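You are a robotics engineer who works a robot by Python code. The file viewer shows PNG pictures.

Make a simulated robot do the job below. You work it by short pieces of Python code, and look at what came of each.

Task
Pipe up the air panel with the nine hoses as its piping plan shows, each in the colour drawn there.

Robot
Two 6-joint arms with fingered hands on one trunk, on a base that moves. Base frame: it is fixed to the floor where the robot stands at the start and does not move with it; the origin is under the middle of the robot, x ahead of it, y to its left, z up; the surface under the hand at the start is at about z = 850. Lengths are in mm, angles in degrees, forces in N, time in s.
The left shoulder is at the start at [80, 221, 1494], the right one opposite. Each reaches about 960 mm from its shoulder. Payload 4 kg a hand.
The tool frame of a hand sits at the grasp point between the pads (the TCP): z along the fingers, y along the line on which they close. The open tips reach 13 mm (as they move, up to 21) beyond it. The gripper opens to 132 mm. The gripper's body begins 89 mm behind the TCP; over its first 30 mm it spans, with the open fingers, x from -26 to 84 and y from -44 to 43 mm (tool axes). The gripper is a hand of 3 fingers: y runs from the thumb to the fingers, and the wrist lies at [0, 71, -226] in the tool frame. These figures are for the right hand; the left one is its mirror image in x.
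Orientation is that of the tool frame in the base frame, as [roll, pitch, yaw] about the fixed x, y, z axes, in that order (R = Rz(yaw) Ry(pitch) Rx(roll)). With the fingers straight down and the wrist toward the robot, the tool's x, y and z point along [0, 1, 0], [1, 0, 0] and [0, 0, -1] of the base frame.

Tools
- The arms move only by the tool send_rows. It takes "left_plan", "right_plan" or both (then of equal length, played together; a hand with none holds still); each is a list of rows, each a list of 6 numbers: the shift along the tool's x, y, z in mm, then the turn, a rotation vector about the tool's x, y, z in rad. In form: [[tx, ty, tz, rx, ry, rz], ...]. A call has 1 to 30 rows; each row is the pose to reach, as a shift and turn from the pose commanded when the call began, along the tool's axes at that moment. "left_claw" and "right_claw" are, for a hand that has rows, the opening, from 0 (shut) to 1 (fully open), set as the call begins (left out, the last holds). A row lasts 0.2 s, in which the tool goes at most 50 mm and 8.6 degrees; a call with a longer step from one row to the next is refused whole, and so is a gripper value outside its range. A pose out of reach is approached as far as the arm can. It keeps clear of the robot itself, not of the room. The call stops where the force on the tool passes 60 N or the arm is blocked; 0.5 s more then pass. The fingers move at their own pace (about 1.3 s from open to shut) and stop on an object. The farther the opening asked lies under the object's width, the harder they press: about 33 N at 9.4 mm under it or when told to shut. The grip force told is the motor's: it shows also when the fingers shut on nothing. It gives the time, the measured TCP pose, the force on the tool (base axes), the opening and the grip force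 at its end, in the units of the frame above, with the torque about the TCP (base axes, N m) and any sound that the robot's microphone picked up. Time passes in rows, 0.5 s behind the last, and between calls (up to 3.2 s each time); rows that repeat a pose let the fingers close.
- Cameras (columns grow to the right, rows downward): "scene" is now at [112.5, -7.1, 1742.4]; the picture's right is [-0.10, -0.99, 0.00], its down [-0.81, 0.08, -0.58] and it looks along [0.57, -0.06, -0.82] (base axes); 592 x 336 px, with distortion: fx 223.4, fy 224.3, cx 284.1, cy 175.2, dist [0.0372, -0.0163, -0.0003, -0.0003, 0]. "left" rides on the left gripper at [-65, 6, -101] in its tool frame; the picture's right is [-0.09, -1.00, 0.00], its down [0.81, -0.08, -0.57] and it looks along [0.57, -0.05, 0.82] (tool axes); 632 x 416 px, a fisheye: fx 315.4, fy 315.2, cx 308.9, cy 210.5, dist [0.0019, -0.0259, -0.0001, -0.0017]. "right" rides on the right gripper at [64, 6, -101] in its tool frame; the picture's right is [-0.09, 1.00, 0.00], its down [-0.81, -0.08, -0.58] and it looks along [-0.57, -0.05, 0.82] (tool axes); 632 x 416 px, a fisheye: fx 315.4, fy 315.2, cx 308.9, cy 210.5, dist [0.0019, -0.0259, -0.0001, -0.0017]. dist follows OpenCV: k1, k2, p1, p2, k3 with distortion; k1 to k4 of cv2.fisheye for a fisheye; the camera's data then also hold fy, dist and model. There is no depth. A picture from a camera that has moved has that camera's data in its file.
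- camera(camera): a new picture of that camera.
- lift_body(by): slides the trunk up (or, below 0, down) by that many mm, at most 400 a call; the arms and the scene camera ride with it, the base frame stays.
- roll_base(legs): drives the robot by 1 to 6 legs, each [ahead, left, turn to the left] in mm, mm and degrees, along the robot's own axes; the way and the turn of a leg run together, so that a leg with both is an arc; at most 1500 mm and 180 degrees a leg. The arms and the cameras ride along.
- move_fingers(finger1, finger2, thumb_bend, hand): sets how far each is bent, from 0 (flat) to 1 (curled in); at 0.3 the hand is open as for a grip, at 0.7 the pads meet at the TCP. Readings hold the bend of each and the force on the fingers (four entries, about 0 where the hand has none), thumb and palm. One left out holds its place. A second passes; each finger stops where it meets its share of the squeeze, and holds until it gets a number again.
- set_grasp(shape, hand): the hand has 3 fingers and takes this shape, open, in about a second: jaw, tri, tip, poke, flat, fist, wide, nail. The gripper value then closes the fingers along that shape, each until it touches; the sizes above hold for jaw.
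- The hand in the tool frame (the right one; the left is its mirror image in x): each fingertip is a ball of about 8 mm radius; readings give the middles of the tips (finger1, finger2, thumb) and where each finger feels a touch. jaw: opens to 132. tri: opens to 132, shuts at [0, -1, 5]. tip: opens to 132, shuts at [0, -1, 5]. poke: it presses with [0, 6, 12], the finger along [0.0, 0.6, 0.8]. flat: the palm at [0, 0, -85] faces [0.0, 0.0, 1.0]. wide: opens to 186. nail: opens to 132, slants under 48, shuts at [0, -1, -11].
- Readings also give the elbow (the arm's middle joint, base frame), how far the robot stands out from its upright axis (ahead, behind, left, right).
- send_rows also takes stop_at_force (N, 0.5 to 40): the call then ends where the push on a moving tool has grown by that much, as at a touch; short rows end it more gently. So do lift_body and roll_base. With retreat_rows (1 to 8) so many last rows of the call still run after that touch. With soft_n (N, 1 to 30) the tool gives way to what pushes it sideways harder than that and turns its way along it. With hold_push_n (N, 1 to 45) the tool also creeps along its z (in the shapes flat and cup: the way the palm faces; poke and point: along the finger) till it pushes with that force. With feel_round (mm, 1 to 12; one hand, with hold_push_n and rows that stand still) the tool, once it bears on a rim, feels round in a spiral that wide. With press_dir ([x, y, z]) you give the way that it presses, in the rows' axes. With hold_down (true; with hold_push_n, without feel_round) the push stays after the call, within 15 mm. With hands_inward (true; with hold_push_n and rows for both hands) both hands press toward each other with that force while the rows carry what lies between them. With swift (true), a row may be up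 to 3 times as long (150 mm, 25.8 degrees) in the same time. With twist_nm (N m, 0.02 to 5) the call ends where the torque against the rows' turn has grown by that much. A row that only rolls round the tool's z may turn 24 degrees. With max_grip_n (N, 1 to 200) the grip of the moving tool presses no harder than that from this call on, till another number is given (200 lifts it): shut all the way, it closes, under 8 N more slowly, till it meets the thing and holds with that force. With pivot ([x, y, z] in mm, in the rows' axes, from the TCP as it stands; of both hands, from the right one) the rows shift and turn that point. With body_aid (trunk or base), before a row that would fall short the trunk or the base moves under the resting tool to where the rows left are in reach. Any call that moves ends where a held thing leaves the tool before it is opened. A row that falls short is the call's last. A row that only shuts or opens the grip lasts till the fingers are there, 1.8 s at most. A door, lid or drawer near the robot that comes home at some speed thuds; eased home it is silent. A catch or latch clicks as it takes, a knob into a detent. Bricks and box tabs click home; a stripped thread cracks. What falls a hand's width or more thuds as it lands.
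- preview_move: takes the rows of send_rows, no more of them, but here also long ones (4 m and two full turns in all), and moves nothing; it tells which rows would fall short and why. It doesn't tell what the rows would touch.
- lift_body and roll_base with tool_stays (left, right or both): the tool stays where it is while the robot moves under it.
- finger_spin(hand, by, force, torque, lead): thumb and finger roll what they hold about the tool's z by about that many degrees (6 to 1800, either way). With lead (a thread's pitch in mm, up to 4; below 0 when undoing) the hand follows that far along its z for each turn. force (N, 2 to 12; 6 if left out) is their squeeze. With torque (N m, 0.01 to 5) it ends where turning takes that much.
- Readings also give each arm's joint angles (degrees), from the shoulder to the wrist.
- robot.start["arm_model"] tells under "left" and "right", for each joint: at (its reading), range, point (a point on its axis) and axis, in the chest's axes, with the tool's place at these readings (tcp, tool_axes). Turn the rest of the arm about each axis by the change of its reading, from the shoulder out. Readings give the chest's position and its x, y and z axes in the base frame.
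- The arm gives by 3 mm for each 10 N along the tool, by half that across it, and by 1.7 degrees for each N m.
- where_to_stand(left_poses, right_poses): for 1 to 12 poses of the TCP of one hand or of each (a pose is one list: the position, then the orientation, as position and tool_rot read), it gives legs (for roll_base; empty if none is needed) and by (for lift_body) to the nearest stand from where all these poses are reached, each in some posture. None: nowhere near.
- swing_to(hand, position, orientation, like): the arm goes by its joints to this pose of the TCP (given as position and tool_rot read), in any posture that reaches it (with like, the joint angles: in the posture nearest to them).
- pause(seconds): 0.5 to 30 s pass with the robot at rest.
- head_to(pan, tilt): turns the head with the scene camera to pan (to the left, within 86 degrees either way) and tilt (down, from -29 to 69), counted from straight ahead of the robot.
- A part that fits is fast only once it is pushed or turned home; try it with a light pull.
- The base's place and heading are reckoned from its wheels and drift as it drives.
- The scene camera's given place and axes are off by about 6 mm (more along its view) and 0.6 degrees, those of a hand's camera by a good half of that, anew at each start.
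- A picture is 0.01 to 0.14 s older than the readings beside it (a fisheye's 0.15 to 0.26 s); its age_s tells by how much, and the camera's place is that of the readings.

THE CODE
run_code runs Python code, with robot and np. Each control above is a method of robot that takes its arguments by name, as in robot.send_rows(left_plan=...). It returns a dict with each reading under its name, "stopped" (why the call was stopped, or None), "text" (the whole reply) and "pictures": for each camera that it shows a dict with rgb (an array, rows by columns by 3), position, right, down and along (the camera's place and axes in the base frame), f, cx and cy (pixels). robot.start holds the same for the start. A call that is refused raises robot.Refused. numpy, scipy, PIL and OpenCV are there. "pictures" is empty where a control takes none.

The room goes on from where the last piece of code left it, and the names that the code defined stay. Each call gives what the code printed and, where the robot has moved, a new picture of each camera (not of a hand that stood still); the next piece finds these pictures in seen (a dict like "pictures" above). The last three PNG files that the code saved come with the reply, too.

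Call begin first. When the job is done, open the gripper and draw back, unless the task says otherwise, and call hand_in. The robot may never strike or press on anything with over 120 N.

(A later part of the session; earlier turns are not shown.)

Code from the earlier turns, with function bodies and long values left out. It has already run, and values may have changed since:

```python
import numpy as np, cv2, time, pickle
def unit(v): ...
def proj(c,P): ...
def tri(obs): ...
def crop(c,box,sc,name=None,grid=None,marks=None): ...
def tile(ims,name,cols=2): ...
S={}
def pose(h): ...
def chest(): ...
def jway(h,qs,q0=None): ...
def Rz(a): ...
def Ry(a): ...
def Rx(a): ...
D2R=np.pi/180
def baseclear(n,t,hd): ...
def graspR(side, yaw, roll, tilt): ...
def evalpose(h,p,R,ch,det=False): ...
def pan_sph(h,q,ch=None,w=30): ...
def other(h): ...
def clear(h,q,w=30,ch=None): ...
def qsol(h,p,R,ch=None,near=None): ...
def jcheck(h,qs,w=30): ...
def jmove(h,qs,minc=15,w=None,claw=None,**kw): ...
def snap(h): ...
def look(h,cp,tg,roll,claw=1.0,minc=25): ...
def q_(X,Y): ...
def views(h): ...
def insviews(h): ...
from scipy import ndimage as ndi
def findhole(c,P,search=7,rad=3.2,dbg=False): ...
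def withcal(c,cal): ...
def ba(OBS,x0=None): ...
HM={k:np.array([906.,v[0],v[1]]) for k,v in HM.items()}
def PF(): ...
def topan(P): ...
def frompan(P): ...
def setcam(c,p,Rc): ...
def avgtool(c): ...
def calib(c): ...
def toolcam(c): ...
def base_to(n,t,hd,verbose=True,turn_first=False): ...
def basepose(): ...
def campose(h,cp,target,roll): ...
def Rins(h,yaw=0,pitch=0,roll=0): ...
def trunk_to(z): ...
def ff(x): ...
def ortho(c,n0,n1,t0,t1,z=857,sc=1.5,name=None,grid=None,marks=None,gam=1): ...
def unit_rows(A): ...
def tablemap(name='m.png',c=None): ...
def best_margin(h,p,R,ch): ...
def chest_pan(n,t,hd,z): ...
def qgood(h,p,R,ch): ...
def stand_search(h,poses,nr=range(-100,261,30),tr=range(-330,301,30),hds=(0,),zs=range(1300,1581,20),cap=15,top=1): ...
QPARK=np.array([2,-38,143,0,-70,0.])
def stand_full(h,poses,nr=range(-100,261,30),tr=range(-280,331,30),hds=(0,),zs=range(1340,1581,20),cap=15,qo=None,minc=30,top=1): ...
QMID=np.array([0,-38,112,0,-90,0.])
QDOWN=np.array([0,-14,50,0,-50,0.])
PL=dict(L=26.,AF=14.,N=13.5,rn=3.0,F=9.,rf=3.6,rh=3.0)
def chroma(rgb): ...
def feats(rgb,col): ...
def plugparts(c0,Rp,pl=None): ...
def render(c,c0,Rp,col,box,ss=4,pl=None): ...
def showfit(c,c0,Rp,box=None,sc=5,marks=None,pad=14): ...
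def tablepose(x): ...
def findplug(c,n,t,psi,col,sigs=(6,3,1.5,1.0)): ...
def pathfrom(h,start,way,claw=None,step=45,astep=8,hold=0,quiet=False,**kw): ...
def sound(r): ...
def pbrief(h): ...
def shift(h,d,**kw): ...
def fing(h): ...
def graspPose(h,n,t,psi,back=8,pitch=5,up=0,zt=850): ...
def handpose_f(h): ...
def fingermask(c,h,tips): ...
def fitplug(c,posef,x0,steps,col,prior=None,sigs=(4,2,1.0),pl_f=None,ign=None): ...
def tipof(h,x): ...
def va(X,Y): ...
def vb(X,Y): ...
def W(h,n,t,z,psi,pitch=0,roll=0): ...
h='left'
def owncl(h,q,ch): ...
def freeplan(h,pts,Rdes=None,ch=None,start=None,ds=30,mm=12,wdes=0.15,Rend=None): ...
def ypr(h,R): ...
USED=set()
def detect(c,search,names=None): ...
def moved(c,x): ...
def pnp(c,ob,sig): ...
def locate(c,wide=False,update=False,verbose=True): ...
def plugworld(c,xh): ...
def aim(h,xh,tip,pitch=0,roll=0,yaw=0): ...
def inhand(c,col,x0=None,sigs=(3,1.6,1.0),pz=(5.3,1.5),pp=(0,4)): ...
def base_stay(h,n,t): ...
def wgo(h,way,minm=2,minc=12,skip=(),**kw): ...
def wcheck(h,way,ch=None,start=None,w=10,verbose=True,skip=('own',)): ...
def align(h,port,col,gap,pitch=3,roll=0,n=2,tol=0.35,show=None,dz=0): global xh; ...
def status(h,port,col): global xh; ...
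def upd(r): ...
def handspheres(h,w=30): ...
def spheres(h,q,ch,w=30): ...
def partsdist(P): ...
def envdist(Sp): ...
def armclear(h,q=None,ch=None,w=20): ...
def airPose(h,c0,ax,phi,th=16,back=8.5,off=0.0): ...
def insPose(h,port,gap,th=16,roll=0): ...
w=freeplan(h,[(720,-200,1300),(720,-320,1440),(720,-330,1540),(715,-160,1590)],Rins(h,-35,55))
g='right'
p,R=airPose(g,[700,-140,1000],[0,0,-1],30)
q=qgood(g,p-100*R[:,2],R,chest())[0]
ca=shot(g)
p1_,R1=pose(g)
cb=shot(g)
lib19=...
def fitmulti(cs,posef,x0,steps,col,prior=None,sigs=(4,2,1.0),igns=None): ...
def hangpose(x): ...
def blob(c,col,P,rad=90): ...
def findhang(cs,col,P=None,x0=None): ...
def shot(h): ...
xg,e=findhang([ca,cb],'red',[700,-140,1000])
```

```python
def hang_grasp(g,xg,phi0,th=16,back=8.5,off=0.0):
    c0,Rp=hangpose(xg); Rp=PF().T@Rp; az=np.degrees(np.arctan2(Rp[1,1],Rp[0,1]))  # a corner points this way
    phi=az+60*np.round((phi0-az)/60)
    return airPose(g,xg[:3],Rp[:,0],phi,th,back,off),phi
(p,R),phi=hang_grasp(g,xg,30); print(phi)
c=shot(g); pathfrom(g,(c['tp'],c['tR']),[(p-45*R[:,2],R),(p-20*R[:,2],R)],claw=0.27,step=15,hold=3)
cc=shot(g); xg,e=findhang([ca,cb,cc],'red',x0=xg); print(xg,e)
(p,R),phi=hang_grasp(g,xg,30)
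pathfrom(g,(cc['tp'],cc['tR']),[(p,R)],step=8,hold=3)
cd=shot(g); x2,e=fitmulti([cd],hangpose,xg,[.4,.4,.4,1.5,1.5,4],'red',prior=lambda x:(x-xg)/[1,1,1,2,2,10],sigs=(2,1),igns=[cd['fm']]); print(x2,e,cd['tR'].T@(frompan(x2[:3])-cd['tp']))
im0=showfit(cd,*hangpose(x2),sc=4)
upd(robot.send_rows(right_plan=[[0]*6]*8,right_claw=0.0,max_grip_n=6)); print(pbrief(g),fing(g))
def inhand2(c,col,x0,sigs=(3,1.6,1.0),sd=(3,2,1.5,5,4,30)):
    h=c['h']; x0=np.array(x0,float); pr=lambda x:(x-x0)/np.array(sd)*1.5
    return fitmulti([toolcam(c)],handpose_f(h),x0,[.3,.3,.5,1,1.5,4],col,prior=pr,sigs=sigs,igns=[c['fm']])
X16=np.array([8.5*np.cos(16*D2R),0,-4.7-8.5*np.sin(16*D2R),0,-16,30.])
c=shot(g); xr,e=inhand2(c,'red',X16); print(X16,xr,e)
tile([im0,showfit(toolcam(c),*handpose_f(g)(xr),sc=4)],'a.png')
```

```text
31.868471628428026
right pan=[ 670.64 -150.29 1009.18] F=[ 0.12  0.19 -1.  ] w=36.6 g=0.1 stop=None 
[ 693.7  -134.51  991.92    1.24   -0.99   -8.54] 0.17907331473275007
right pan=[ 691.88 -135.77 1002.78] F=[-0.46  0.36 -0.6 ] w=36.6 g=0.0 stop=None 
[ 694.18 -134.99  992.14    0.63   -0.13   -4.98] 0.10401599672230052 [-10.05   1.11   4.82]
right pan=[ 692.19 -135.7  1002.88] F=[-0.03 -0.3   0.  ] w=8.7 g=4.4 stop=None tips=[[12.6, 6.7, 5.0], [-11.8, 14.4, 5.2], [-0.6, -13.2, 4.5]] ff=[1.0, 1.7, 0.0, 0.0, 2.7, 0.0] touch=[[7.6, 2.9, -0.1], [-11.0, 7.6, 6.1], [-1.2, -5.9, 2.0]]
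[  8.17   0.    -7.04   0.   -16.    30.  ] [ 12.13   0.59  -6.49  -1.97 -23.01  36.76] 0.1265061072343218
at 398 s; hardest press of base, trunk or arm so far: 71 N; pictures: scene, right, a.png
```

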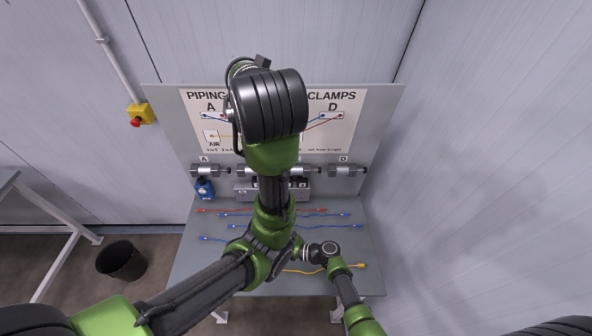

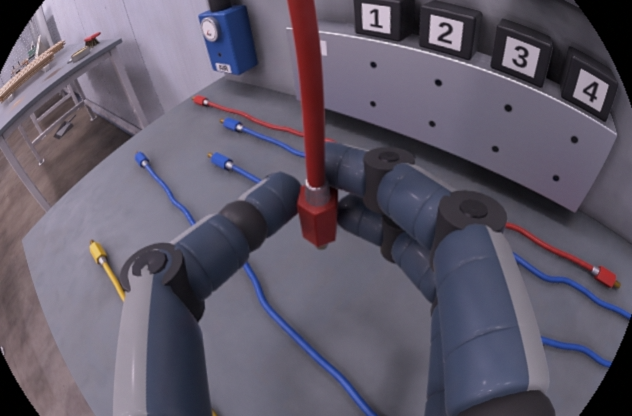

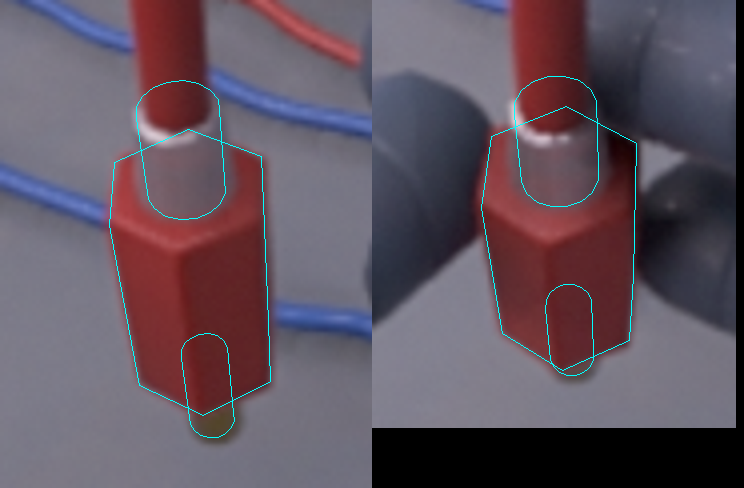

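```python
shift(g,[0,0,0],claw=0.27,hold=6)
lib20 = r'''
def matte(rgb,core,lin):
    inn=ndi.binary_erosion(core,iterations=2); out=~ndi.binary_dilation(core,iterations=3)
    if inn.sum()<3: return core.astype(np.float32)
    ls=cv2.GaussianBlur(lin,(0,0),0.8)
    di,ii=ndi.distance_transform_edt(~inn,return_indices=True); do,io=ndi.distance_transform_edt(~out,return_indices=True)
    fi=ls[ii[0],ii[1]]; fo=ls[io[0],io[1]]
    a=np.clip((lin-fo)/np.maximum(fi-fo,12),0,1); a[inn]=1; a[out]=0
    far=di>5.5; a[far]=core[far]
    return a.astype(np.float32)
def feats0(rgb,col):
    x=rgb.astype(np.float32); R,G,B=x[...,0],x[...,1],x[...,2]; s_=R+G+B+25
    ramp=lambda v,a,b: np.clip((v-a)/(b-a),0,1)
    brass=ramp(np.minimum(G-B,R-B)/s_,0.0,0.20)
    if col=='red': body=ramp((R-G)/s_,0.04,0.34)*(1-ramp((G-B)/s_,0.04,0.14))
    elif col=='blue': body=ramp((B-R)/s_,0.12,0.32)
    else: body=brass*0
    return np.dstack([body,brass]).astype(np.float32)
_FC={}
def feats(rgb,col):
    key=(id(rgb),col)
    if key in _FC and _FC[key][0] is rgb: return _FC[key][1]
    f=cv2.GaussianBlur(feats0(rgb,col),(0,0),0.7); x=rgb.astype(np.float32); R,G,B=x[...,0],x[...,1],x[...,2]
    brass=matte(rgb,f[...,1]>.42,G-B)
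    if col=='yellow': body=0*brass
    else: body=matte(rgb,f[...,0]>.5,(R-G) if col=='red' else (B-R))*(1-brass)
    if len(_FC)>30: _FC.clear()
    _FC[key]=(rgb,np.dstack([body,brass]).astype(np.float32)); return _FC[key][1]
'''
open('lib20.py','w').write(lib20); exec(lib20)
p0_,R0_=pose(g); cs=[]
for d in([0,0,-15],[0,-28,-30],[0,28,-30],[25,0,-45]):
    c=shot(g); pathfrom(g,pose(g),[(p0_+R0_@np.array(d,float),R0_)],claw=0.6,step=15,hold=4,quiet=True); c=shot(g); cs.append(locate(c,wide=True) or c); print(topan(pose('left')[0]))
PL0=dict(PL)
def fitdims(cs,x0,col):
    def pf(x):
        PL.update(L=x[6],AF=x[7],N=x[8],rn=x[9],F=x[10]); return hangpose(x)
    x,e=fitmulti(cs,pf,np.r_[x0,25.6,13.9,13.3,2.8,10],[.4,.4,.4,1.5,1.5,4,.4,.3,.4,.15,.4],col,sigs=(2,1),igns=[c['fm'] for c in cs]); PL.update(PL0); return x,e
x,e=findhang(cs,'red',x0=xg); print(x,e); xd,e=fitdims(cs,x,'red'); print(xd,e)
tile([showfit(c,*hangpose(xd[:6]),sc=4) for c in cs],'a.png',4)
```

```text
right pan=[ 692.19 -135.7  1002.78] F=[0.49 0.75 0.  ] w=35.7 g=0.0 stop=None 
locate ['1U', '2U', '3U', '4U', '1L', '2L', '4L'] x [ 0.57  2.09 -0.36 -0.08  0.03  0.14] err 0.1
[ 717.03 -158.25 1592.48]
locate ['IN', '2U', '3U', '4U', '2L', '3L', '4L'] x [ 1.41  1.38  0.33 -0.01 -0.05  0.19] err 0.09
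[ 716.92 -158.34 1592.48]
locate ['IN', '1U', '2U', '3U', '4U', '1L', '2L', '4L'] x [ 0.66  2.24 -0.13 -0.02  0.02  0.17] err 0.18
[ 716.61 -158.41 1592.68]
locate ['1U', '2U', '3U', '4U', '1L', '2L', '4L'] x [ 0.05  1.51 -0.36 -0.05  0.06  0.14] err 0.2
[ 716.92 -158.34 1592.48]
[ 693.03 -134.98  993.6     0.44   -0.58   46.28] 0.08539395990736123
[ 692.8  -135.15  993.82   -0.06    0.02   45.72   25.16   13.5    13.54    2.13   10.02] 0.07882254681588684
at 407 s; hardest press of base, trunk or arm so far: 71 N; pictures: scene, right, a.png
```

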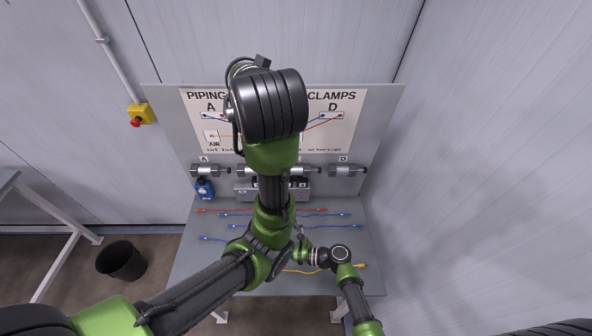

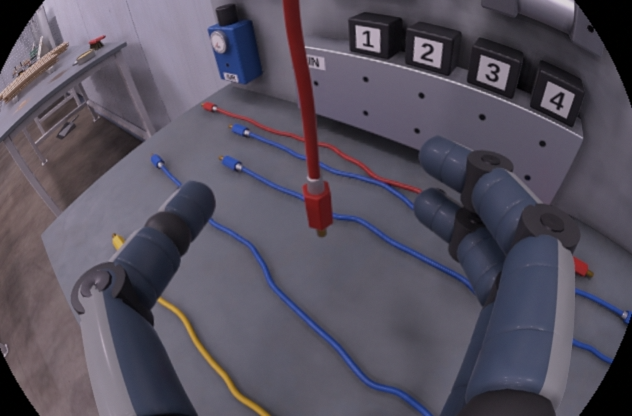

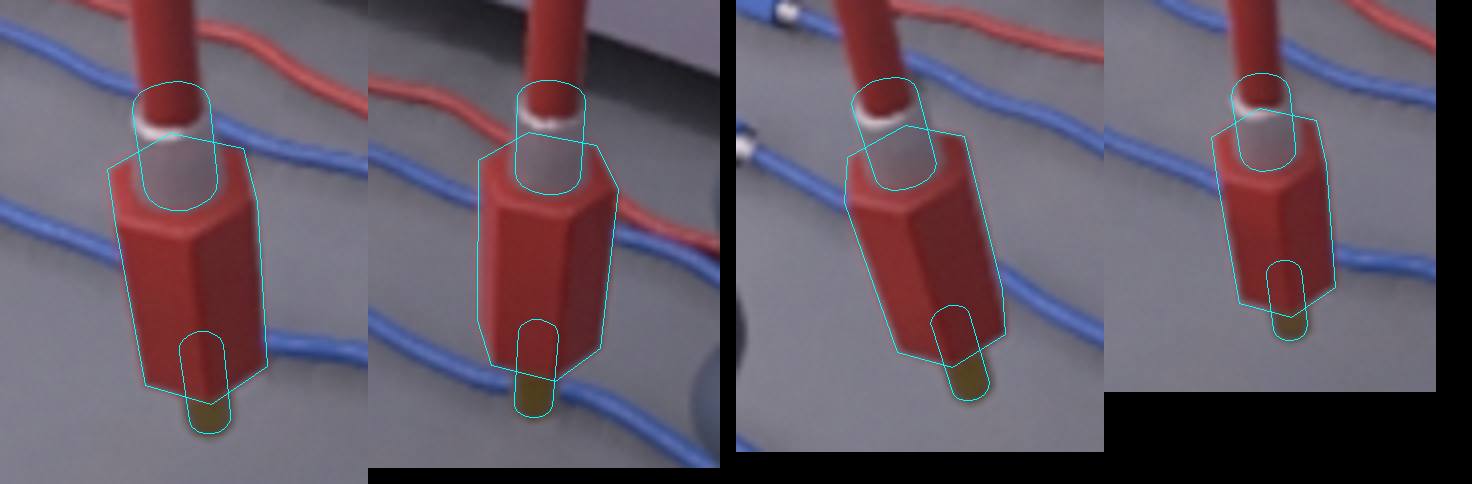

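```python
PL.update(L=25.25,AF=13.55,N=13.5,rn=2.25,F=10.)
def Xair(th,back): return np.array([back*np.cos(th*D2R),0,-4.7-back*np.sin(th*D2R),0,-th,30.])
xg=xd[:6]; TH=14; BACK=6
(p,R),phi=hang_grasp(g,xg,30,TH,BACK); print(phi,qgood(g,p,R,chest()))
c=cs[-1]; pathfrom(g,(c['tp'],c['tR']),[(p-30*R[:,2],R),(p,R)],claw=0.27,step=10,hold=4)
def refit(g,col,xg):
    cd=shot(g); cd=locate(cd,wide=True,verbose=False) or cd
    x2,e=fitmulti([cd],hangpose,xg,[.4,.4,.4,1.5,1.5,4],col,prior=lambda x:(x-np.r_[xg[:3],0,0,xg[5]])/[1,1,1,1,1,10],sigs=(2,1),igns=[cd['fm']]); return cd,x2,e
cd,xg,e=refit(g,'red',xg); (p,R),phi=hang_grasp(g,xg,phi,TH,BACK); print(xg,e,'off',p-cd['tp'])
pathfrom(g,(cd['tp'],cd['tR']),[(p,R)],hold=3)
cd,xg,e=refit(g,'red',xg); (p,R),phi=hang_grasp(g,xg,phi,TH,BACK); print(xg,e,'off',p-cd['tp'])
ims=[]; xr=Xair(TH,BACK); print(xr)
for gf in(6,14,28):
    upd(robot.send_rows(right_plan=[[0]*6]*7,right_claw=0.0,max_grip_n=gf)); print(pbrief(g),fing(g))
    c=shot(g); xr,e=inhand2(c,'red',xr); print(xr,e); ims.append(showfit(toolcam(c),*handpose_f(g)(xr),sc=4))
tile(ims,'a.png',3)
```

```text
44.27773626517444 (array([ -8.32,   0.64,  68.71,  84.13, -74.46,  -9.61]), np.float64(40.53571964499797))
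right pan=[ 690.02 -138.77 1002.08] F=[-0.08 -1.5  -0.4 ] w=35.5 g=0.1 stop=None 
[ 693.46 -135.02  993.91    0.05   -0.54   44.96] 0.0615779000519422 off [ 0.86 -1.01 -0.99]
right pan=[ 689.27 -139.19  999.68] F=[ 0.05  0.4  -0.5 ] w=35.5 g=0.0 stop=None 
[ 693.05 -135.33  993.34   -0.     -0.18   45.33] 0.06128998047922286 off [-0.67 -0.24  0.28]
[  5.82   0.    -6.15   0.   -14.    30.  ]
right pan=[ 689.07 -139.16  999.58] F=[ 1.02  0.08 -0.3 ] w=7.9 g=5.8 stop=None tips=[[11.6, 10.8, 6.3], [-12.4, 14.1, 5.4], [0.0, -12.8, 4.1]] ff=[3.4, 2.4, 0.1, 0.1, 5.9, 0.1] touch=[[9.4, 5.3, 5.6], [-11.9, 8.1, 5.8], [0.7, -6.3, 4.3]]
[  6.25   0.41  -6.17  -1.9  -11.86  25.31] 0.05041549230538793
right pan=[ 689.07 -139.16  999.58] F=[ 0.61  0.03 -0.3 ] w=8.2 g=9.8 stop=None tips=[[11.6, 10.8, 6.3], [-12.4, 14.1, 5.4], [-0.2, -11.6, 4.1]] ff=[5.8, 4.3, 0.0, 0.1, 10.5, 0.0] touch=[[8.9, 6.4, 4.4], [-11.1, 7.5, 4.1], [-0.3, -5.9, 4.0]]
[  6.62   0.48  -6.17  -1.89 -12.27  24.57] 0.0510495738439843
right pan=[ 689.07 -139.16  999.58] F=[0.83 0.2  0.  ] w=8.4 g=19.7 stop=None tips=[[12.5, 10.5, 5.1], [-11.8, 13.0, 5.3], [0.7, -11.6, 2.6]] ff=[9.0, 8.4, 0.0, 0.0, 18.2, 0.1] touch=[[10.2, 6.0, 4.3], [-10.9, 8.3, 4.1], [0.0, -5.8, 3.7]]
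[  6.79   0.64  -6.    -2.19 -12.19  23.71] 0.06344594074270964
at 415 s; hardest press of base, trunk or arm so far: 71 N; pictures: scene, right, a.png
```

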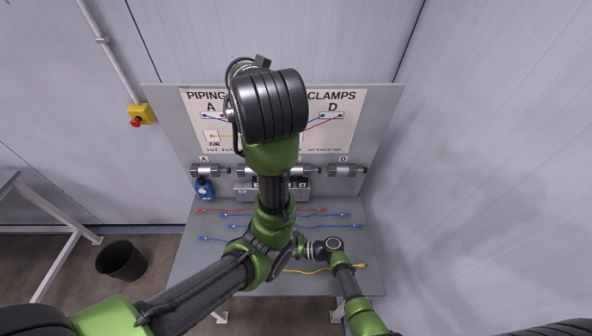

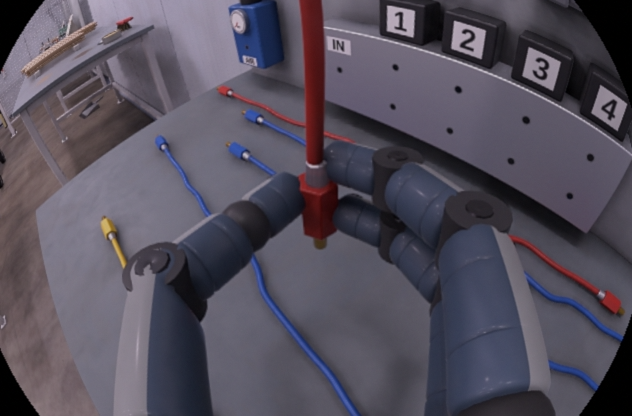

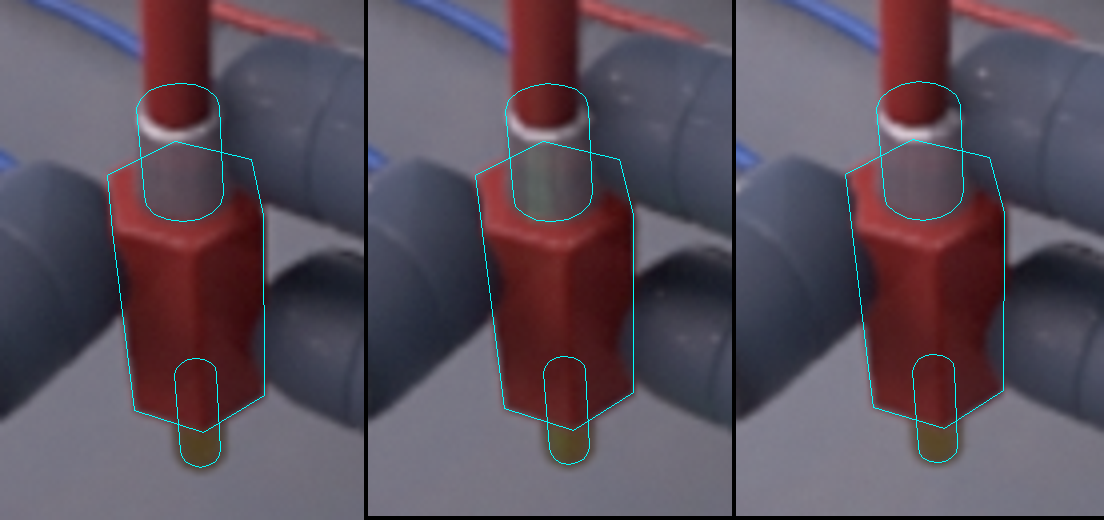

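```python
upd(robot.send_rows(right_plan=[[0]*6]*2,right_claw=0.0,max_grip_n=22))
w=freeplan('left',[(700,-60,1530),(680,130,1400),(680,200,1230)],Rins('left',20,35))
wgo('left',w,step=20,astep=5)
p,R=aim(g,xr,HM['4L']+[-130,20,90],pitch=2); q=qgood(g,p,R,chest())[0]; print(q,jcheck(g,[q],10))
w=jway(g,[q]); print(np.array([np.r_[topan(a),ypr(g,b)] for a,b in w[::2]]))
wcheck(g,[(p,R)])
```

```text
left pan=[ 676.17  198.84 1227.98] F=[-0.53 -0.24 -0.3 ] w=5.5 g=15.4 stop=None 
[-27.12  19.12  72.6  -42.59 -97.09 -63.52] (np.float64(88.6638973416907), 'table', 14)
[[ 686.22 -130.11  995.69 -109.    -74.     23.  ]
 [ 679.37 -117.55  985.79  -80.    -66.     45.  ]
 [ 673.34 -109.66  974.63  -66.    -56.     53.  ]
 [ 668.89 -106.66  962.99  -56.    -46.     55.  ]
 [ 666.72 -108.56  951.8   -48.    -36.     54.  ]
 [ 667.35 -115.12  942.11  -42.    -26.     51.  ]
 [ 671.15 -125.91  935.01  -35.    -18.     47.  ]
 [ 678.2  -140.27  931.6   -29.    -10.     41.  ]
 [ 688.36 -157.37  932.87  -23.     -2.     35.  ]
 [ 701.17 -176.26  939.69  -16.      4.     27.  ]
 [ 715.93 -195.93  952.7   -10.      8.     19.  ]
 [ 731.7  -215.33  972.27   -4.     12.      9.  ]
 [ 747.38 -233.46  998.44    2.     14.     -1.  ]]
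margin (5.9, array([ 723., -200., 1000.]), array([ -15.,   20.,   73.,    1., -109.,  -40.])) clear (140, 'parts', 3, array([ 725., -204., 1000.])) jump 5
at 426 s; hardest press of base, trunk or arm so far: 71 N; pictures: scene, left
```

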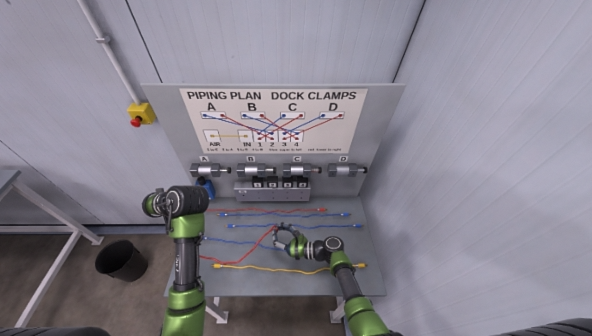

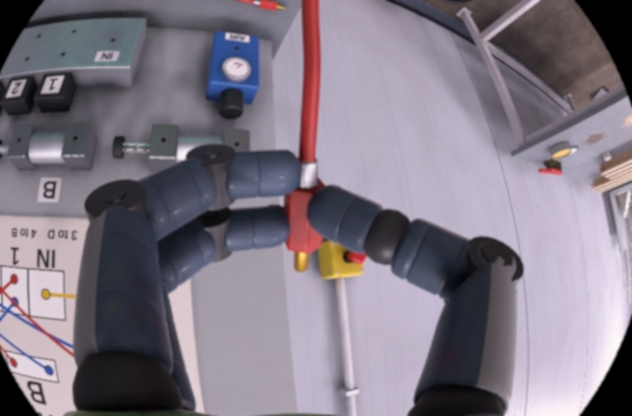

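```python
wgo(g,[(p,R)],step=15,astep=5,hold=1)
wgo('left',freeplan('left',[(670,130,1200)],Rins('left',30,30)),step=20,astep=5)
r=upd(robot.lift_body(by=-80,tool_stays='right')); print(r['stopped'],pbrief('left'),pbrief('right'))
c=locate(shot(g),wide=True,update=True); xr,e=inhand2(c,'red',xr); print(xr,e)
for gap in(25,-13):
    p,R=aim(g,xr,HM['4L']+[-gap,0,0],pitch=2); q,m=qgood(g,p-PF()@[4,0,-2.5],R,chest()); print(q,m,armclear(g,q))
```

```text
right pan=[ 741.01 -236.18 1000.28] F=[-0.33 -0.26 -0.1 ] w=9.2 g=15.4 stop=None 
left pan=[ 672.63  130.89 1201.18] F=[-0.16  0.32 -0.7 ] w=5.3 g=16.4 stop=None 
None left pan=[ 671.73  131.8  1119.98] F=[-0.05 -0.4   0.3 ] w=5.3 g=16.1 stop=None right pan=[ 741.77 -235.76 1001.38] F=[ 0.4  -0.05  0.4 ] w=9.2 g=15.5 stop=None
locate ['DR', 'IN', '3U', '4U', '4L'] x [ 0.57  1.09 -0.22 -0.11  0.02  0.18] err 0.16
[  6.97   0.58  -5.58  -2.24 -11.33  23.46] 0.09674716384012542
[-20.61  37.68  40.89 -42.78 -83.66 -59.85] 28.886171333707836 (54.7, 'parts', 27)
None -59.3629363815583 (161.0, 'parts', 22)
at 437 s; hardest press of base, trunk or arm so far: 71 N; pictures: scene, right, left
```

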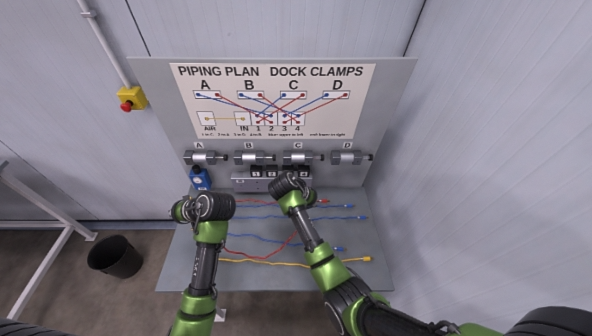

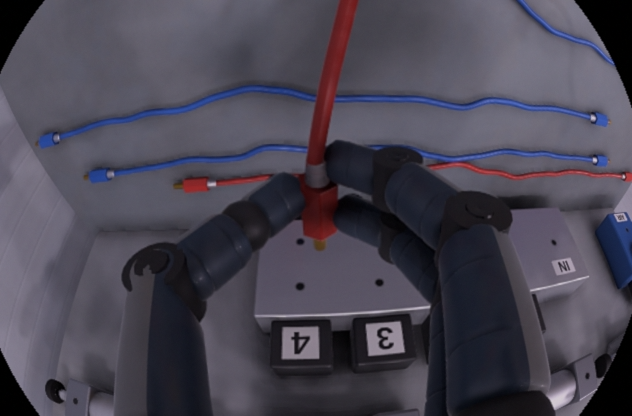

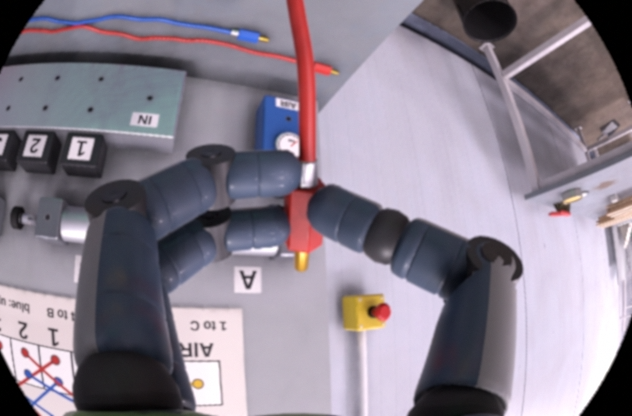

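```python
lib21 = r'''
XH={}
def measure(h,port,col,fit=True,sd=(1,1,.7,3,1.5,15)):
    c=shot(h); c=locate(c,verbose=False) or c; e=0
    if fit: XH[h],e=inhand2(c,col,XH[h],sigs=(2,1.0),sd=sd)
    tip,ax=plugworld(c,XH[h]); return c,tip-HM[port],np.degrees([ax[1],ax[2]]),e
def pic(c,port,sc=3.5):
    h=c['h']; c0,Rp=handpose_f(h)(XH[h])
    return showfit(c,c['tp']+c['tR']@c0,c['tR']@Rp,sc=sc,marks=proj(c,frompan(HM[port])),pad=22)
def align(h,port,col,gap,pitch=2,roll=0,n=3,tol=0.4,dz=0,fit=True):
    for i in range(n+1):
        c,d,a,e=measure(h,port,col,fit); err=d-[-gap,0,dz]
        print(f"  align {port}: err={err} yaw/pitch={a} xh={XH[h]} e={e:.2f} holes={list(c.get('ob',[]))}")
        if i==n or (np.abs(err[1:]).max()<tol and abs(err[0])<1.5 and abs(a[1]-pitch)<1.2 and abs(a[0])<1.2): break
        p,R=aim(h,XH[h],HM[port]+[-gap,0,dz],pitch,roll)
        pathfrom(h,(c['tp'],c['tR']),[(p,R)],step=8,astep=3,hold=3,quiet=True)
    return c
def depthcheck(h,port,pitch=2,roll=0,over=3):
    p,R=aim(h,XH[h],HM[port]+[13.5+over,0,0],pitch,roll); q,m=qgood(h,p-PF()@[4,0,-2.5],R,chest())
    if q is None: print('depth: out of reach'); return False
    cl=armclear(h,q); print('depth: q',np.round(q),'margin',round(m),'room',cl); return m>3 and cl[0]>6
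'''
open('lib21.py','w').write(lib21); exec(lib21)
XH[g]=xr
base_stay('right',205,-170)
locate(shot(g),wide=True,update=True)
assert depthcheck(g,'4L')
p,R=aim(g,XH[g],HM['4L']+[-25,0,0],pitch=2); wgo(g,[(p+[0,0,15],R),(p,R)],step=20,hold=3,minc=10)
c=align(g,'4L','red',18,n=1); a=pic(c,'4L')
c=align(g,'4L','red',5); tile([a,pic(c,'4L')],'a.png')
```

```text
base None [ 205.26 -174.18   -0.22]
locate ['DR', 'IN', '3U', '4U', '4L'] x [-0.05 -0.06  0.08 -0.02 -0.01  0.05] err 0.15
depth: q [-21.  37.  42. -43. -84. -60.] margin 30 room (13.2, 'parts', 27)
right pan=[ 848.14 -254.64  907.88] F=[ 0.45  0.45 -0.3 ] w=8.8 g=15.0 stop=None 
  align 4L: err=[-5.59 -0.15 -1.13] yaw/pitch=[-0.36  2.22] xh=[  6.8    0.86  -5.55  -2.69 -11.25  23.38] e=0.08 holes=['2U', '4U', '1L', '2L', '4L']
  align 4L: err=[-0.21  1.01 -0.53] yaw/pitch=[0.32 1.64] xh=[  6.79   0.86  -5.48  -2.51 -11.34  22.85] e=0.08 holes=['2U', '4U', '1L', '2L', '4L']
  align 4L: err=[-13.27   0.97  -0.55] yaw/pitch=[0.27 1.56] xh=[  6.73   0.85  -5.45  -2.57 -11.42  22.69] e=0.08 holes=['2U', '4U', '1L', '2L', '4L']
  align 4L: err=[ 0.42 -0.62 -0.48] yaw/pitch=[-0.31  2.21] xh=[  6.79   0.93  -5.41  -2.67 -11.45  22.78] e=0.08 holes=['2U', '4U', '1L', '2L']
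  align 4L: err=[-0.62  0.11  0.1 ] yaw/pitch=[0.12 1.96] xh=[  6.67   0.96  -5.31  -2.7  -11.33  22.5 ] e=0.08 holes=['2U', '4U', '1L', '2L']
at 445 s; hardest press of base, trunk or arm so far: 71 N; pictures: scene, right, left, a.png
```

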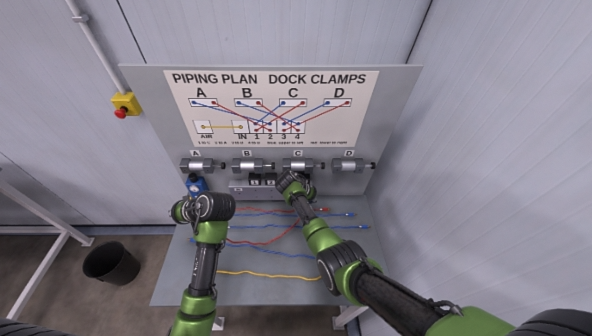

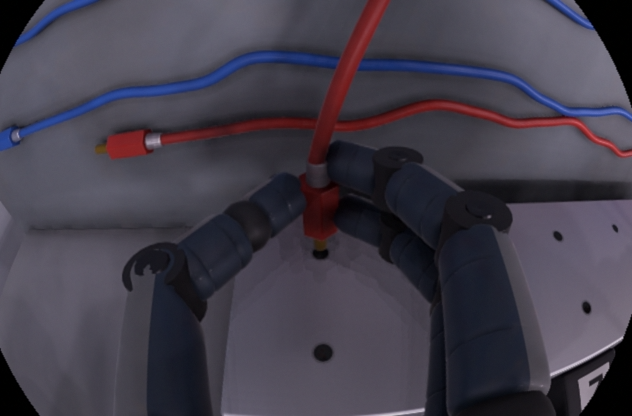

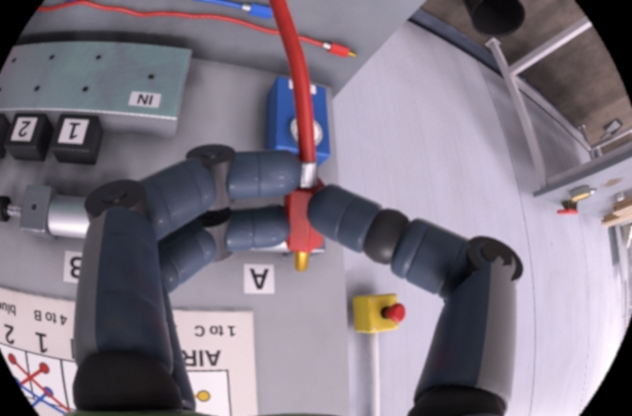

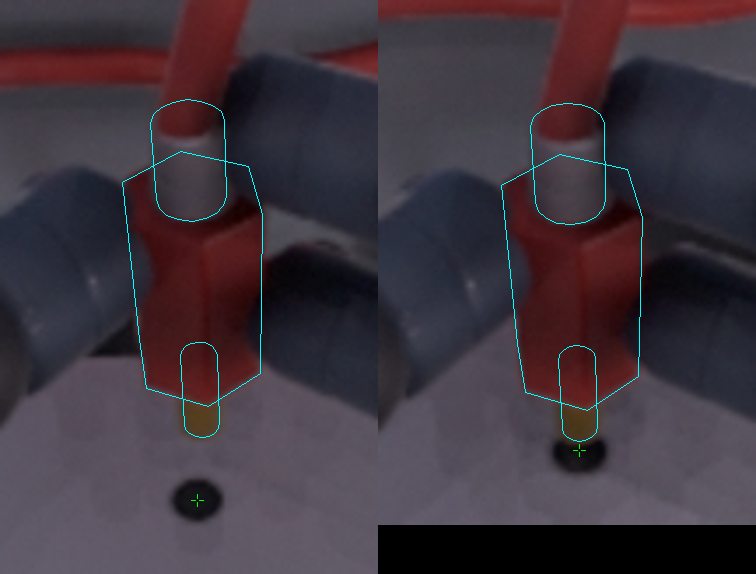

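```python
def step_in(h,port,col,d,lim=4,dt=0,dz=0):
    p,R=pose(h); v=R.T@PF()@np.array([d,dt,dz],float); n=max(1,int(np.ceil(abs(d)/1.0)))
    rows=[list(v*(i+1)/n)+[0,0,0] for i in range(n)]; rows+=[rows[-1]]*3
    kw={'stop_at_force':lim} if lim else {}
    r=upd(robot.send_rows(**{h+'_plan':rows},**kw))
    c,e,a,_=measure(h,port,col,fit=False)
    print(f"  tip={e} F={np.array(S[h+'_ft_force'])@PF()} g={S[h+'_grasp_force']} ff={S[h+'_finger forces']} {'STOP' if r['stopped'] else ''}")
    return r,c,e
ims=[]
for i in range(6):
    r,c,e=step_in(g,'4L','red',3); ims.append(pic(c,'4L',3))
    if r['stopped']: break
tile(ims,'a.png',6)
```

```text
tip=[-2.44  0.63  1.88] F=[ 0.35 -0.44 -0.2 ] g=15.5 ff=[8.4, 7.6, 0.0, 0.0, 16.1, 0.1] 
  tip=[-0.21  0.13  1.84] F=[-0.63 -0.23 -0.6 ] g=15.2 ff=[8.4, 7.6, 0.0, 0.0, 16.1, 0.1] 
  tip=[ 0.98 -0.55  1.55] F=[-0.44  0.55 -0.5 ] g=15.4 ff=[8.4, 7.8, 0.0, 0.0, 15.5, 0.0] 
  tip=[ 3.38 -0.07  0.7 ] F=[-3.88  0.44  0.3 ] g=21.6 ff=[11.0, 9.8, 0.0, 0.0, 20.6, 0.1] 
  tip=[ 7.32 -0.31  1.51] F=[-4.04  0.76 -1.2 ] g=22.5 ff=[11.4, 10.4, 0.0, 0.1, 20.3, 0.0] 
  tip=[7.97 0.01 0.62] F=[-3.32 -0.03 -0.3 ] g=22.3 ff=[11.6, 9.8, 0.0, 0.1, 21.1, 0.0] STOP
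at 453 s; hardest press of base, trunk or arm so far: 71 N; pictures: scene, right, a.png
```

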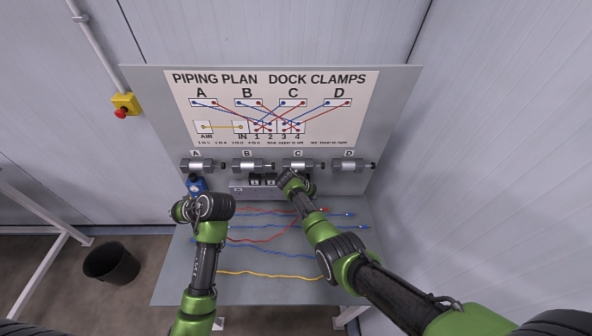

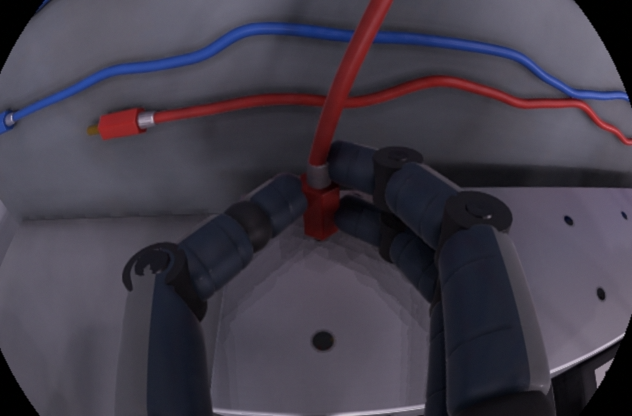

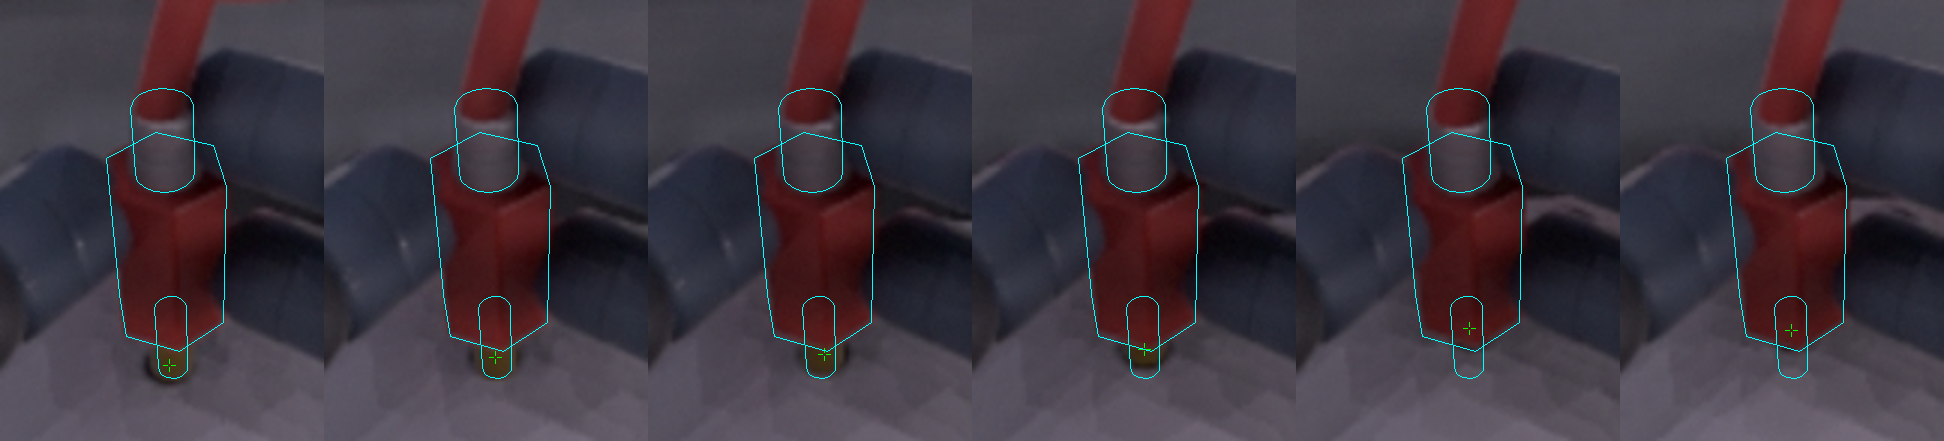

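```python
ims=[]
for i in range(4):
    r,c,e=step_in(g,'4L','red',3.5,lim=15); ims.append(pic(c,'4L',3))
    if r['stopped'] or e[0]>14.5: break
tile(ims,'a.png',6); print(r['text'][-500:]); print(fing(g))
```

```text
tip=[ 8.31 -0.32 -0.32] F=[-8.37  0.75  1.4 ] g=22.1 ff=[12.4, 10.8, 0.1, 0.0, 21.6, 0.1] 
  tip=[ 9.69 -0.14 -0.48] F=[-13.72  -0.26   1.4 ] g=22.2 ff=[13.6, 10.4, 0.0, 0.0, 22.6, 0.0] 
  >> heard: snap
  tip=[14.33 -0.05 -0.59] F=[-14.21   0.71   2.7 ] g=21.8 ff=[13.8, 11.3, 0.0, 0.0, 22.9, 0.1] 
  tip=[14.6  -0.09 -0.62] F=[-19.44  -1.02   3.9 ] g=21.8 ff=[14.6, 10.7, 0.0, 0.1, 24.3, 0.0] 
ight_joint angles: [-20.9, 38.0, 0.0, 40.2, -42.6, -84.0, -60.6]
right_elbow: [559.5, -228.1, 1232.9]
right joints allow a turn about the tool's z of: [20.0, -90.0]
trunk travel left (down, up): [-760.0, 80.0]
robot x, y, heading: [222.8, -142.4, 6.3]
stands out: [703.0, 290.0, 357.0, 313.0]
chest position: [221.2, -138.3, 1507.1]
chest axes: [[0.9939, 0.1107, 0.0005], [-0.1107, 0.9939, -0.0004], [-0.0005, 0.0004, 1.0]]
head pan, tilt: [0.1, 50.0]
hardest press of base, trunk or arm so far: 71 N
tips=[[11.6, 11.7, 6.3], [-11.4, 13.5, 5.1], [0.2, -10.8, 3.2]] ff=[14.6, 10.7, 0.0, 0.1, 24.3, 0.0] touch=[[10.5, 6.9, 4.8], [-10.5, 7.9, 3.5], [0.3, -5.4, 2.9]]
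at 460 s; hardest press of base, trunk or arm so far: 71 N; pictures: scene, right, a.png
```

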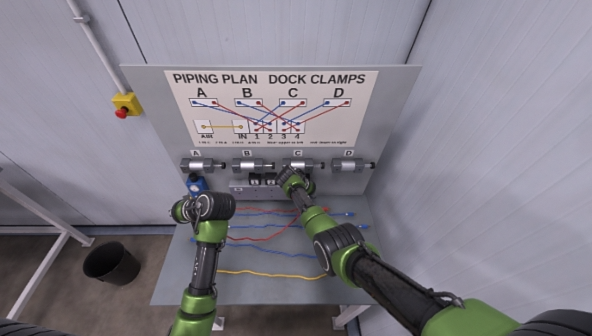

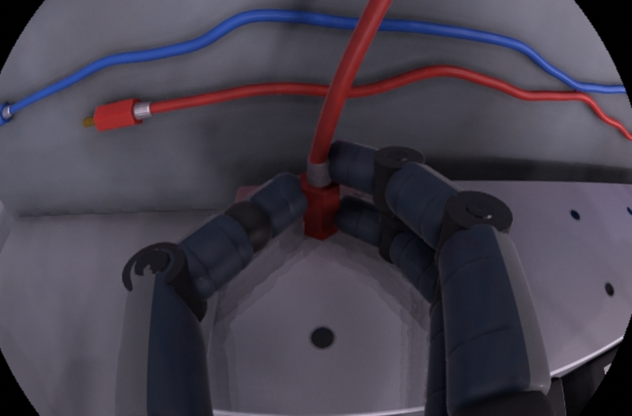

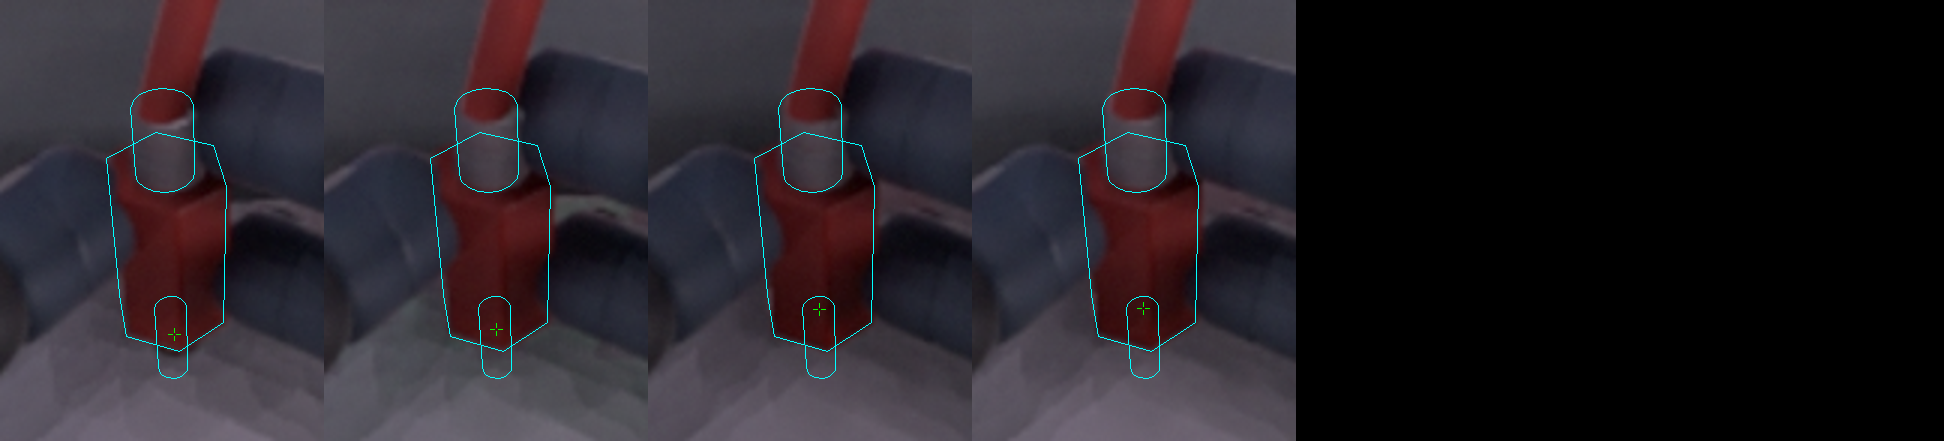

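```python
def fx(h): return float((np.array(S[h+'_ft_force'])@PF())[0])
def to_force(h,port,col,target,n=5,k=0.55):
    for i in range(n):
        d=(fx(h)-target)*k
        if abs(fx(h)-target)<1.3: break
        r,c,e=step_in(h,port,col,float(np.clip(d,-7,7)),lim=None)
    return e
to_force(g,'4L','red',5); to_force(g,'4L','red',0)
shift(g,[0,0,0],claw=0.2,hold=6); USED.add('4L')
shift(g,[-6,0,14],step=5); shift(g,[-40,0,50],step=15,hold=3)
c=locate(shot(g)); 
def seatpose(port): return lambda x:(frompan(HM[port]+[x[0]-13,0,0]),PF()@Rx(x[1]*D2R))
def seated(c,port,col):
    best=min((fitmulti([c],seatpose(port),[0,r0],[.3,4],col,sigs=(2,1),igns=[c['fm']]) for r0 in(0,20,40)),key=lambda b:b[1])
    print('seat',port,best); return showfit(c,*seatpose(port)(best[0]),sc=5)
seated(c,'4L','red').save('a.png')
```

```text
tip=[14.28 -0.09 -0.2 ] F=[-7.91  2.1   1.  ] g=22.0 ff=[12.8, 11.4, 0.0, 0.1, 22.4, 0.2] 
  tip=[13.16 -0.45  0.82] F=[ 8.54  0.74 -1.  ] g=22.0 ff=[9.4, 10.2, 0.0, 0.0, 19.7, 0.0] 
  tip=[13.32 -0.31  0.8 ] F=[ 5.06 -0.67 -0.7 ] g=22.1 ff=[9.6, 9.6, 0.0, 0.0, 20.3, 0.1] 
  tip=[13.62 -0.01  0.65] F=[-1.27 -0.56  0.3 ] g=14.7 ff=[8.2, 7.0, 0.1, 0.0, 16.2, 0.0] 
right pan=[ 884.7  -255.26  909.28] F=[0.49 0.75 0.6 ] w=27.2 g=0.1 stop=None 
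right pan=[ 878.98 -256.92  925.68] F=[-0.3   0.03  0.3 ] w=27.2 g=0.0 stop=None 
right pan=[ 838.62 -256.07  973.98] F=[-0.29  0.13 -0.2 ] w=27.2 g=0.1 stop=None 
locate ['IN', '1U', '4U', '1L'] x [ 1.04  0.39 -0.41 -0.06 -0.01 -0.03] err 0.36
seat 4L (array([ 0.63, 24.45]), 0.16418835581855556)
at 472 s; hardest press of base, trunk or arm so far: 71 N; pictures: scene, right, a.png
```

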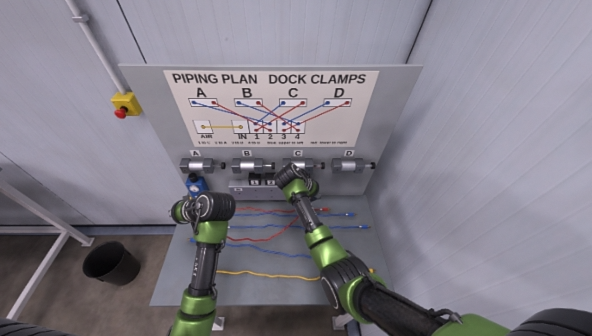

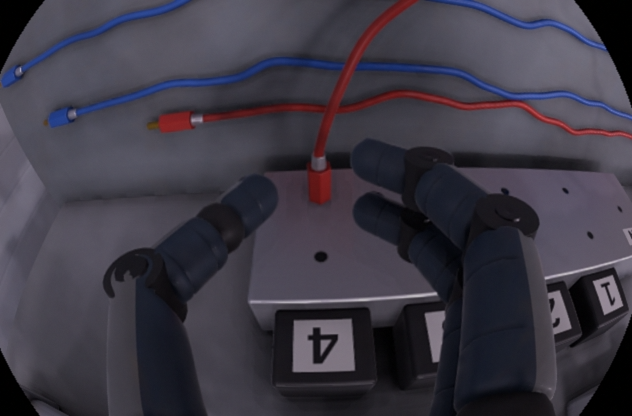

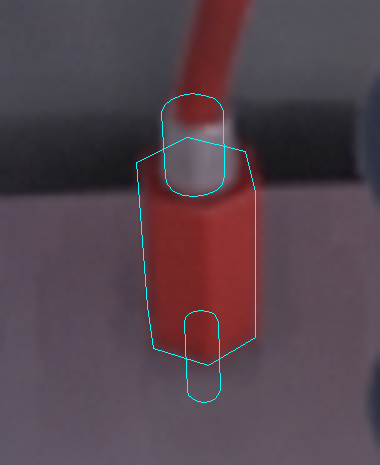

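```python
wgo(g,[W(g,740,-330,1060,0,25)],step=25)
jmove(g,[QPARK],minc=15)
base_stay('left',90,-200)
r=upd(robot.lift_body(by=40,tool_stays='left'))
jmove(g,[QMID,QDOWN],minc=15)
def layPose(h,n,t,psi,up=0): return graspPose(h,n,t,psi,pitch=0,up=up)
poses=[layPose('left',545,-480,-100,u) for u in(0,100)]
print(stand_full('left',poses,nr=range(-100,231,30),top=3),S['chest position'],pbrief('left'))
```

```text
right pan=[ 739.06 -329.12 1061.38] F=[-0.28  0.23 -0.6 ] w=27.2 g=0.0 stop=None 
right p=[ 669.4 -323.  1111.2] rot=[104.9  -0.1  94.1] F=[ 0.2 -0.4  0.1] w=27.2 g=0.0 q=[  2 -37   0 142   0 -70   1] stop=None
base None [  93.2  -198.15   -0.17]
right p=[ 368.6 -371.8  641. ] rot=[154.1   0.1  96.1] F=[-0.3 -0.2  0.3] w=27.5 g=0.1 q=[  0 -14   0  50   0 -50   0] stop=None
[(50.0, -160.0, 0.0, 1420.0, 15.1), (20.0, -220.0, 0.0, 1460.0, 20.7), (50.0, -160.0, 0.0, 1400.0, 24.0)] [114.8, -176.5, 1548.2] left pan=[ 719.63  127.17 1120.18] F=[ 0.09 -0.11 -0.4 ] w=5.2 g=16.2 stop=None
at 488 s; hardest press of base, trunk or arm so far: 71 N; pictures: scene, right
```

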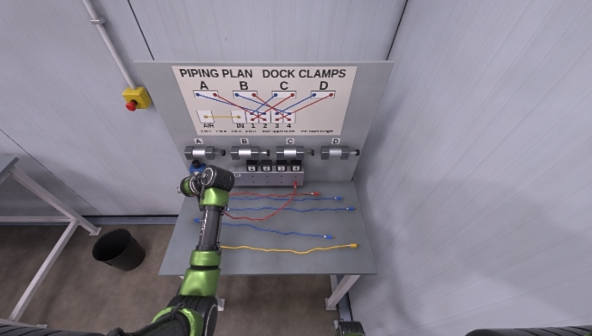

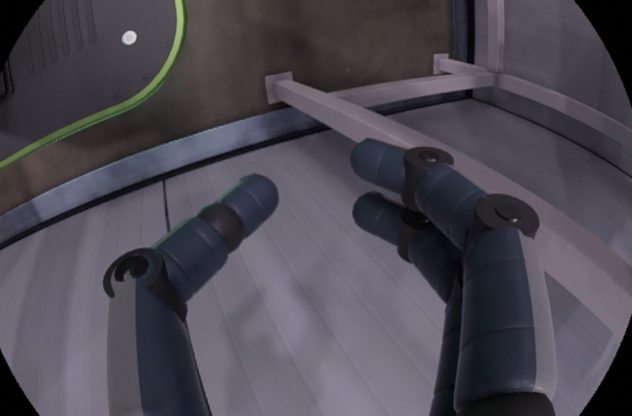

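```python
h='left'
wgo(h,freeplan(h,[(690,0,1270),(660,-150,1330)],Rins(h,-50,35)),step=20,astep=5)
base_stay(h,30,-215); r=upd(robot.lift_body(by=-90,tool_stays=h))
p,R=layPose(h,545,-480,-100,60)
w=freeplan(h,[(620,-320,1300),(560,-480,1150),(548,-480,1000)],R,wdes=0.3)+[(p,R)]
wgo(h,w,step=15,astep=5,hold=2)
c=shot(h); xh,e=inhand2(c,'red',[8,-.5,5.3,0,2,25]); print(xh,e)
upd(robot.head_to(pan=0,tilt=58)); tablemap()
```

```text
left pan=[ 658.3  -150.19 1331.28] F=[ 1.1   0.78 -0.5 ] w=5.2 g=16.2 stop=None 
base None [  32.91 -215.07   -0.17]
left pan=[ 547.84 -472.1   909.38] F=[-0.21 -0.08  0.3 ] w=5.3 g=16.0 stop=None 
[ 8.64 -0.19  5.15  1.85  7.14 20.25] 0.10401355738120086
at 510 s; hardest press of base, trunk or arm so far: 71 N; pictures: scene, right, left, m.png
```

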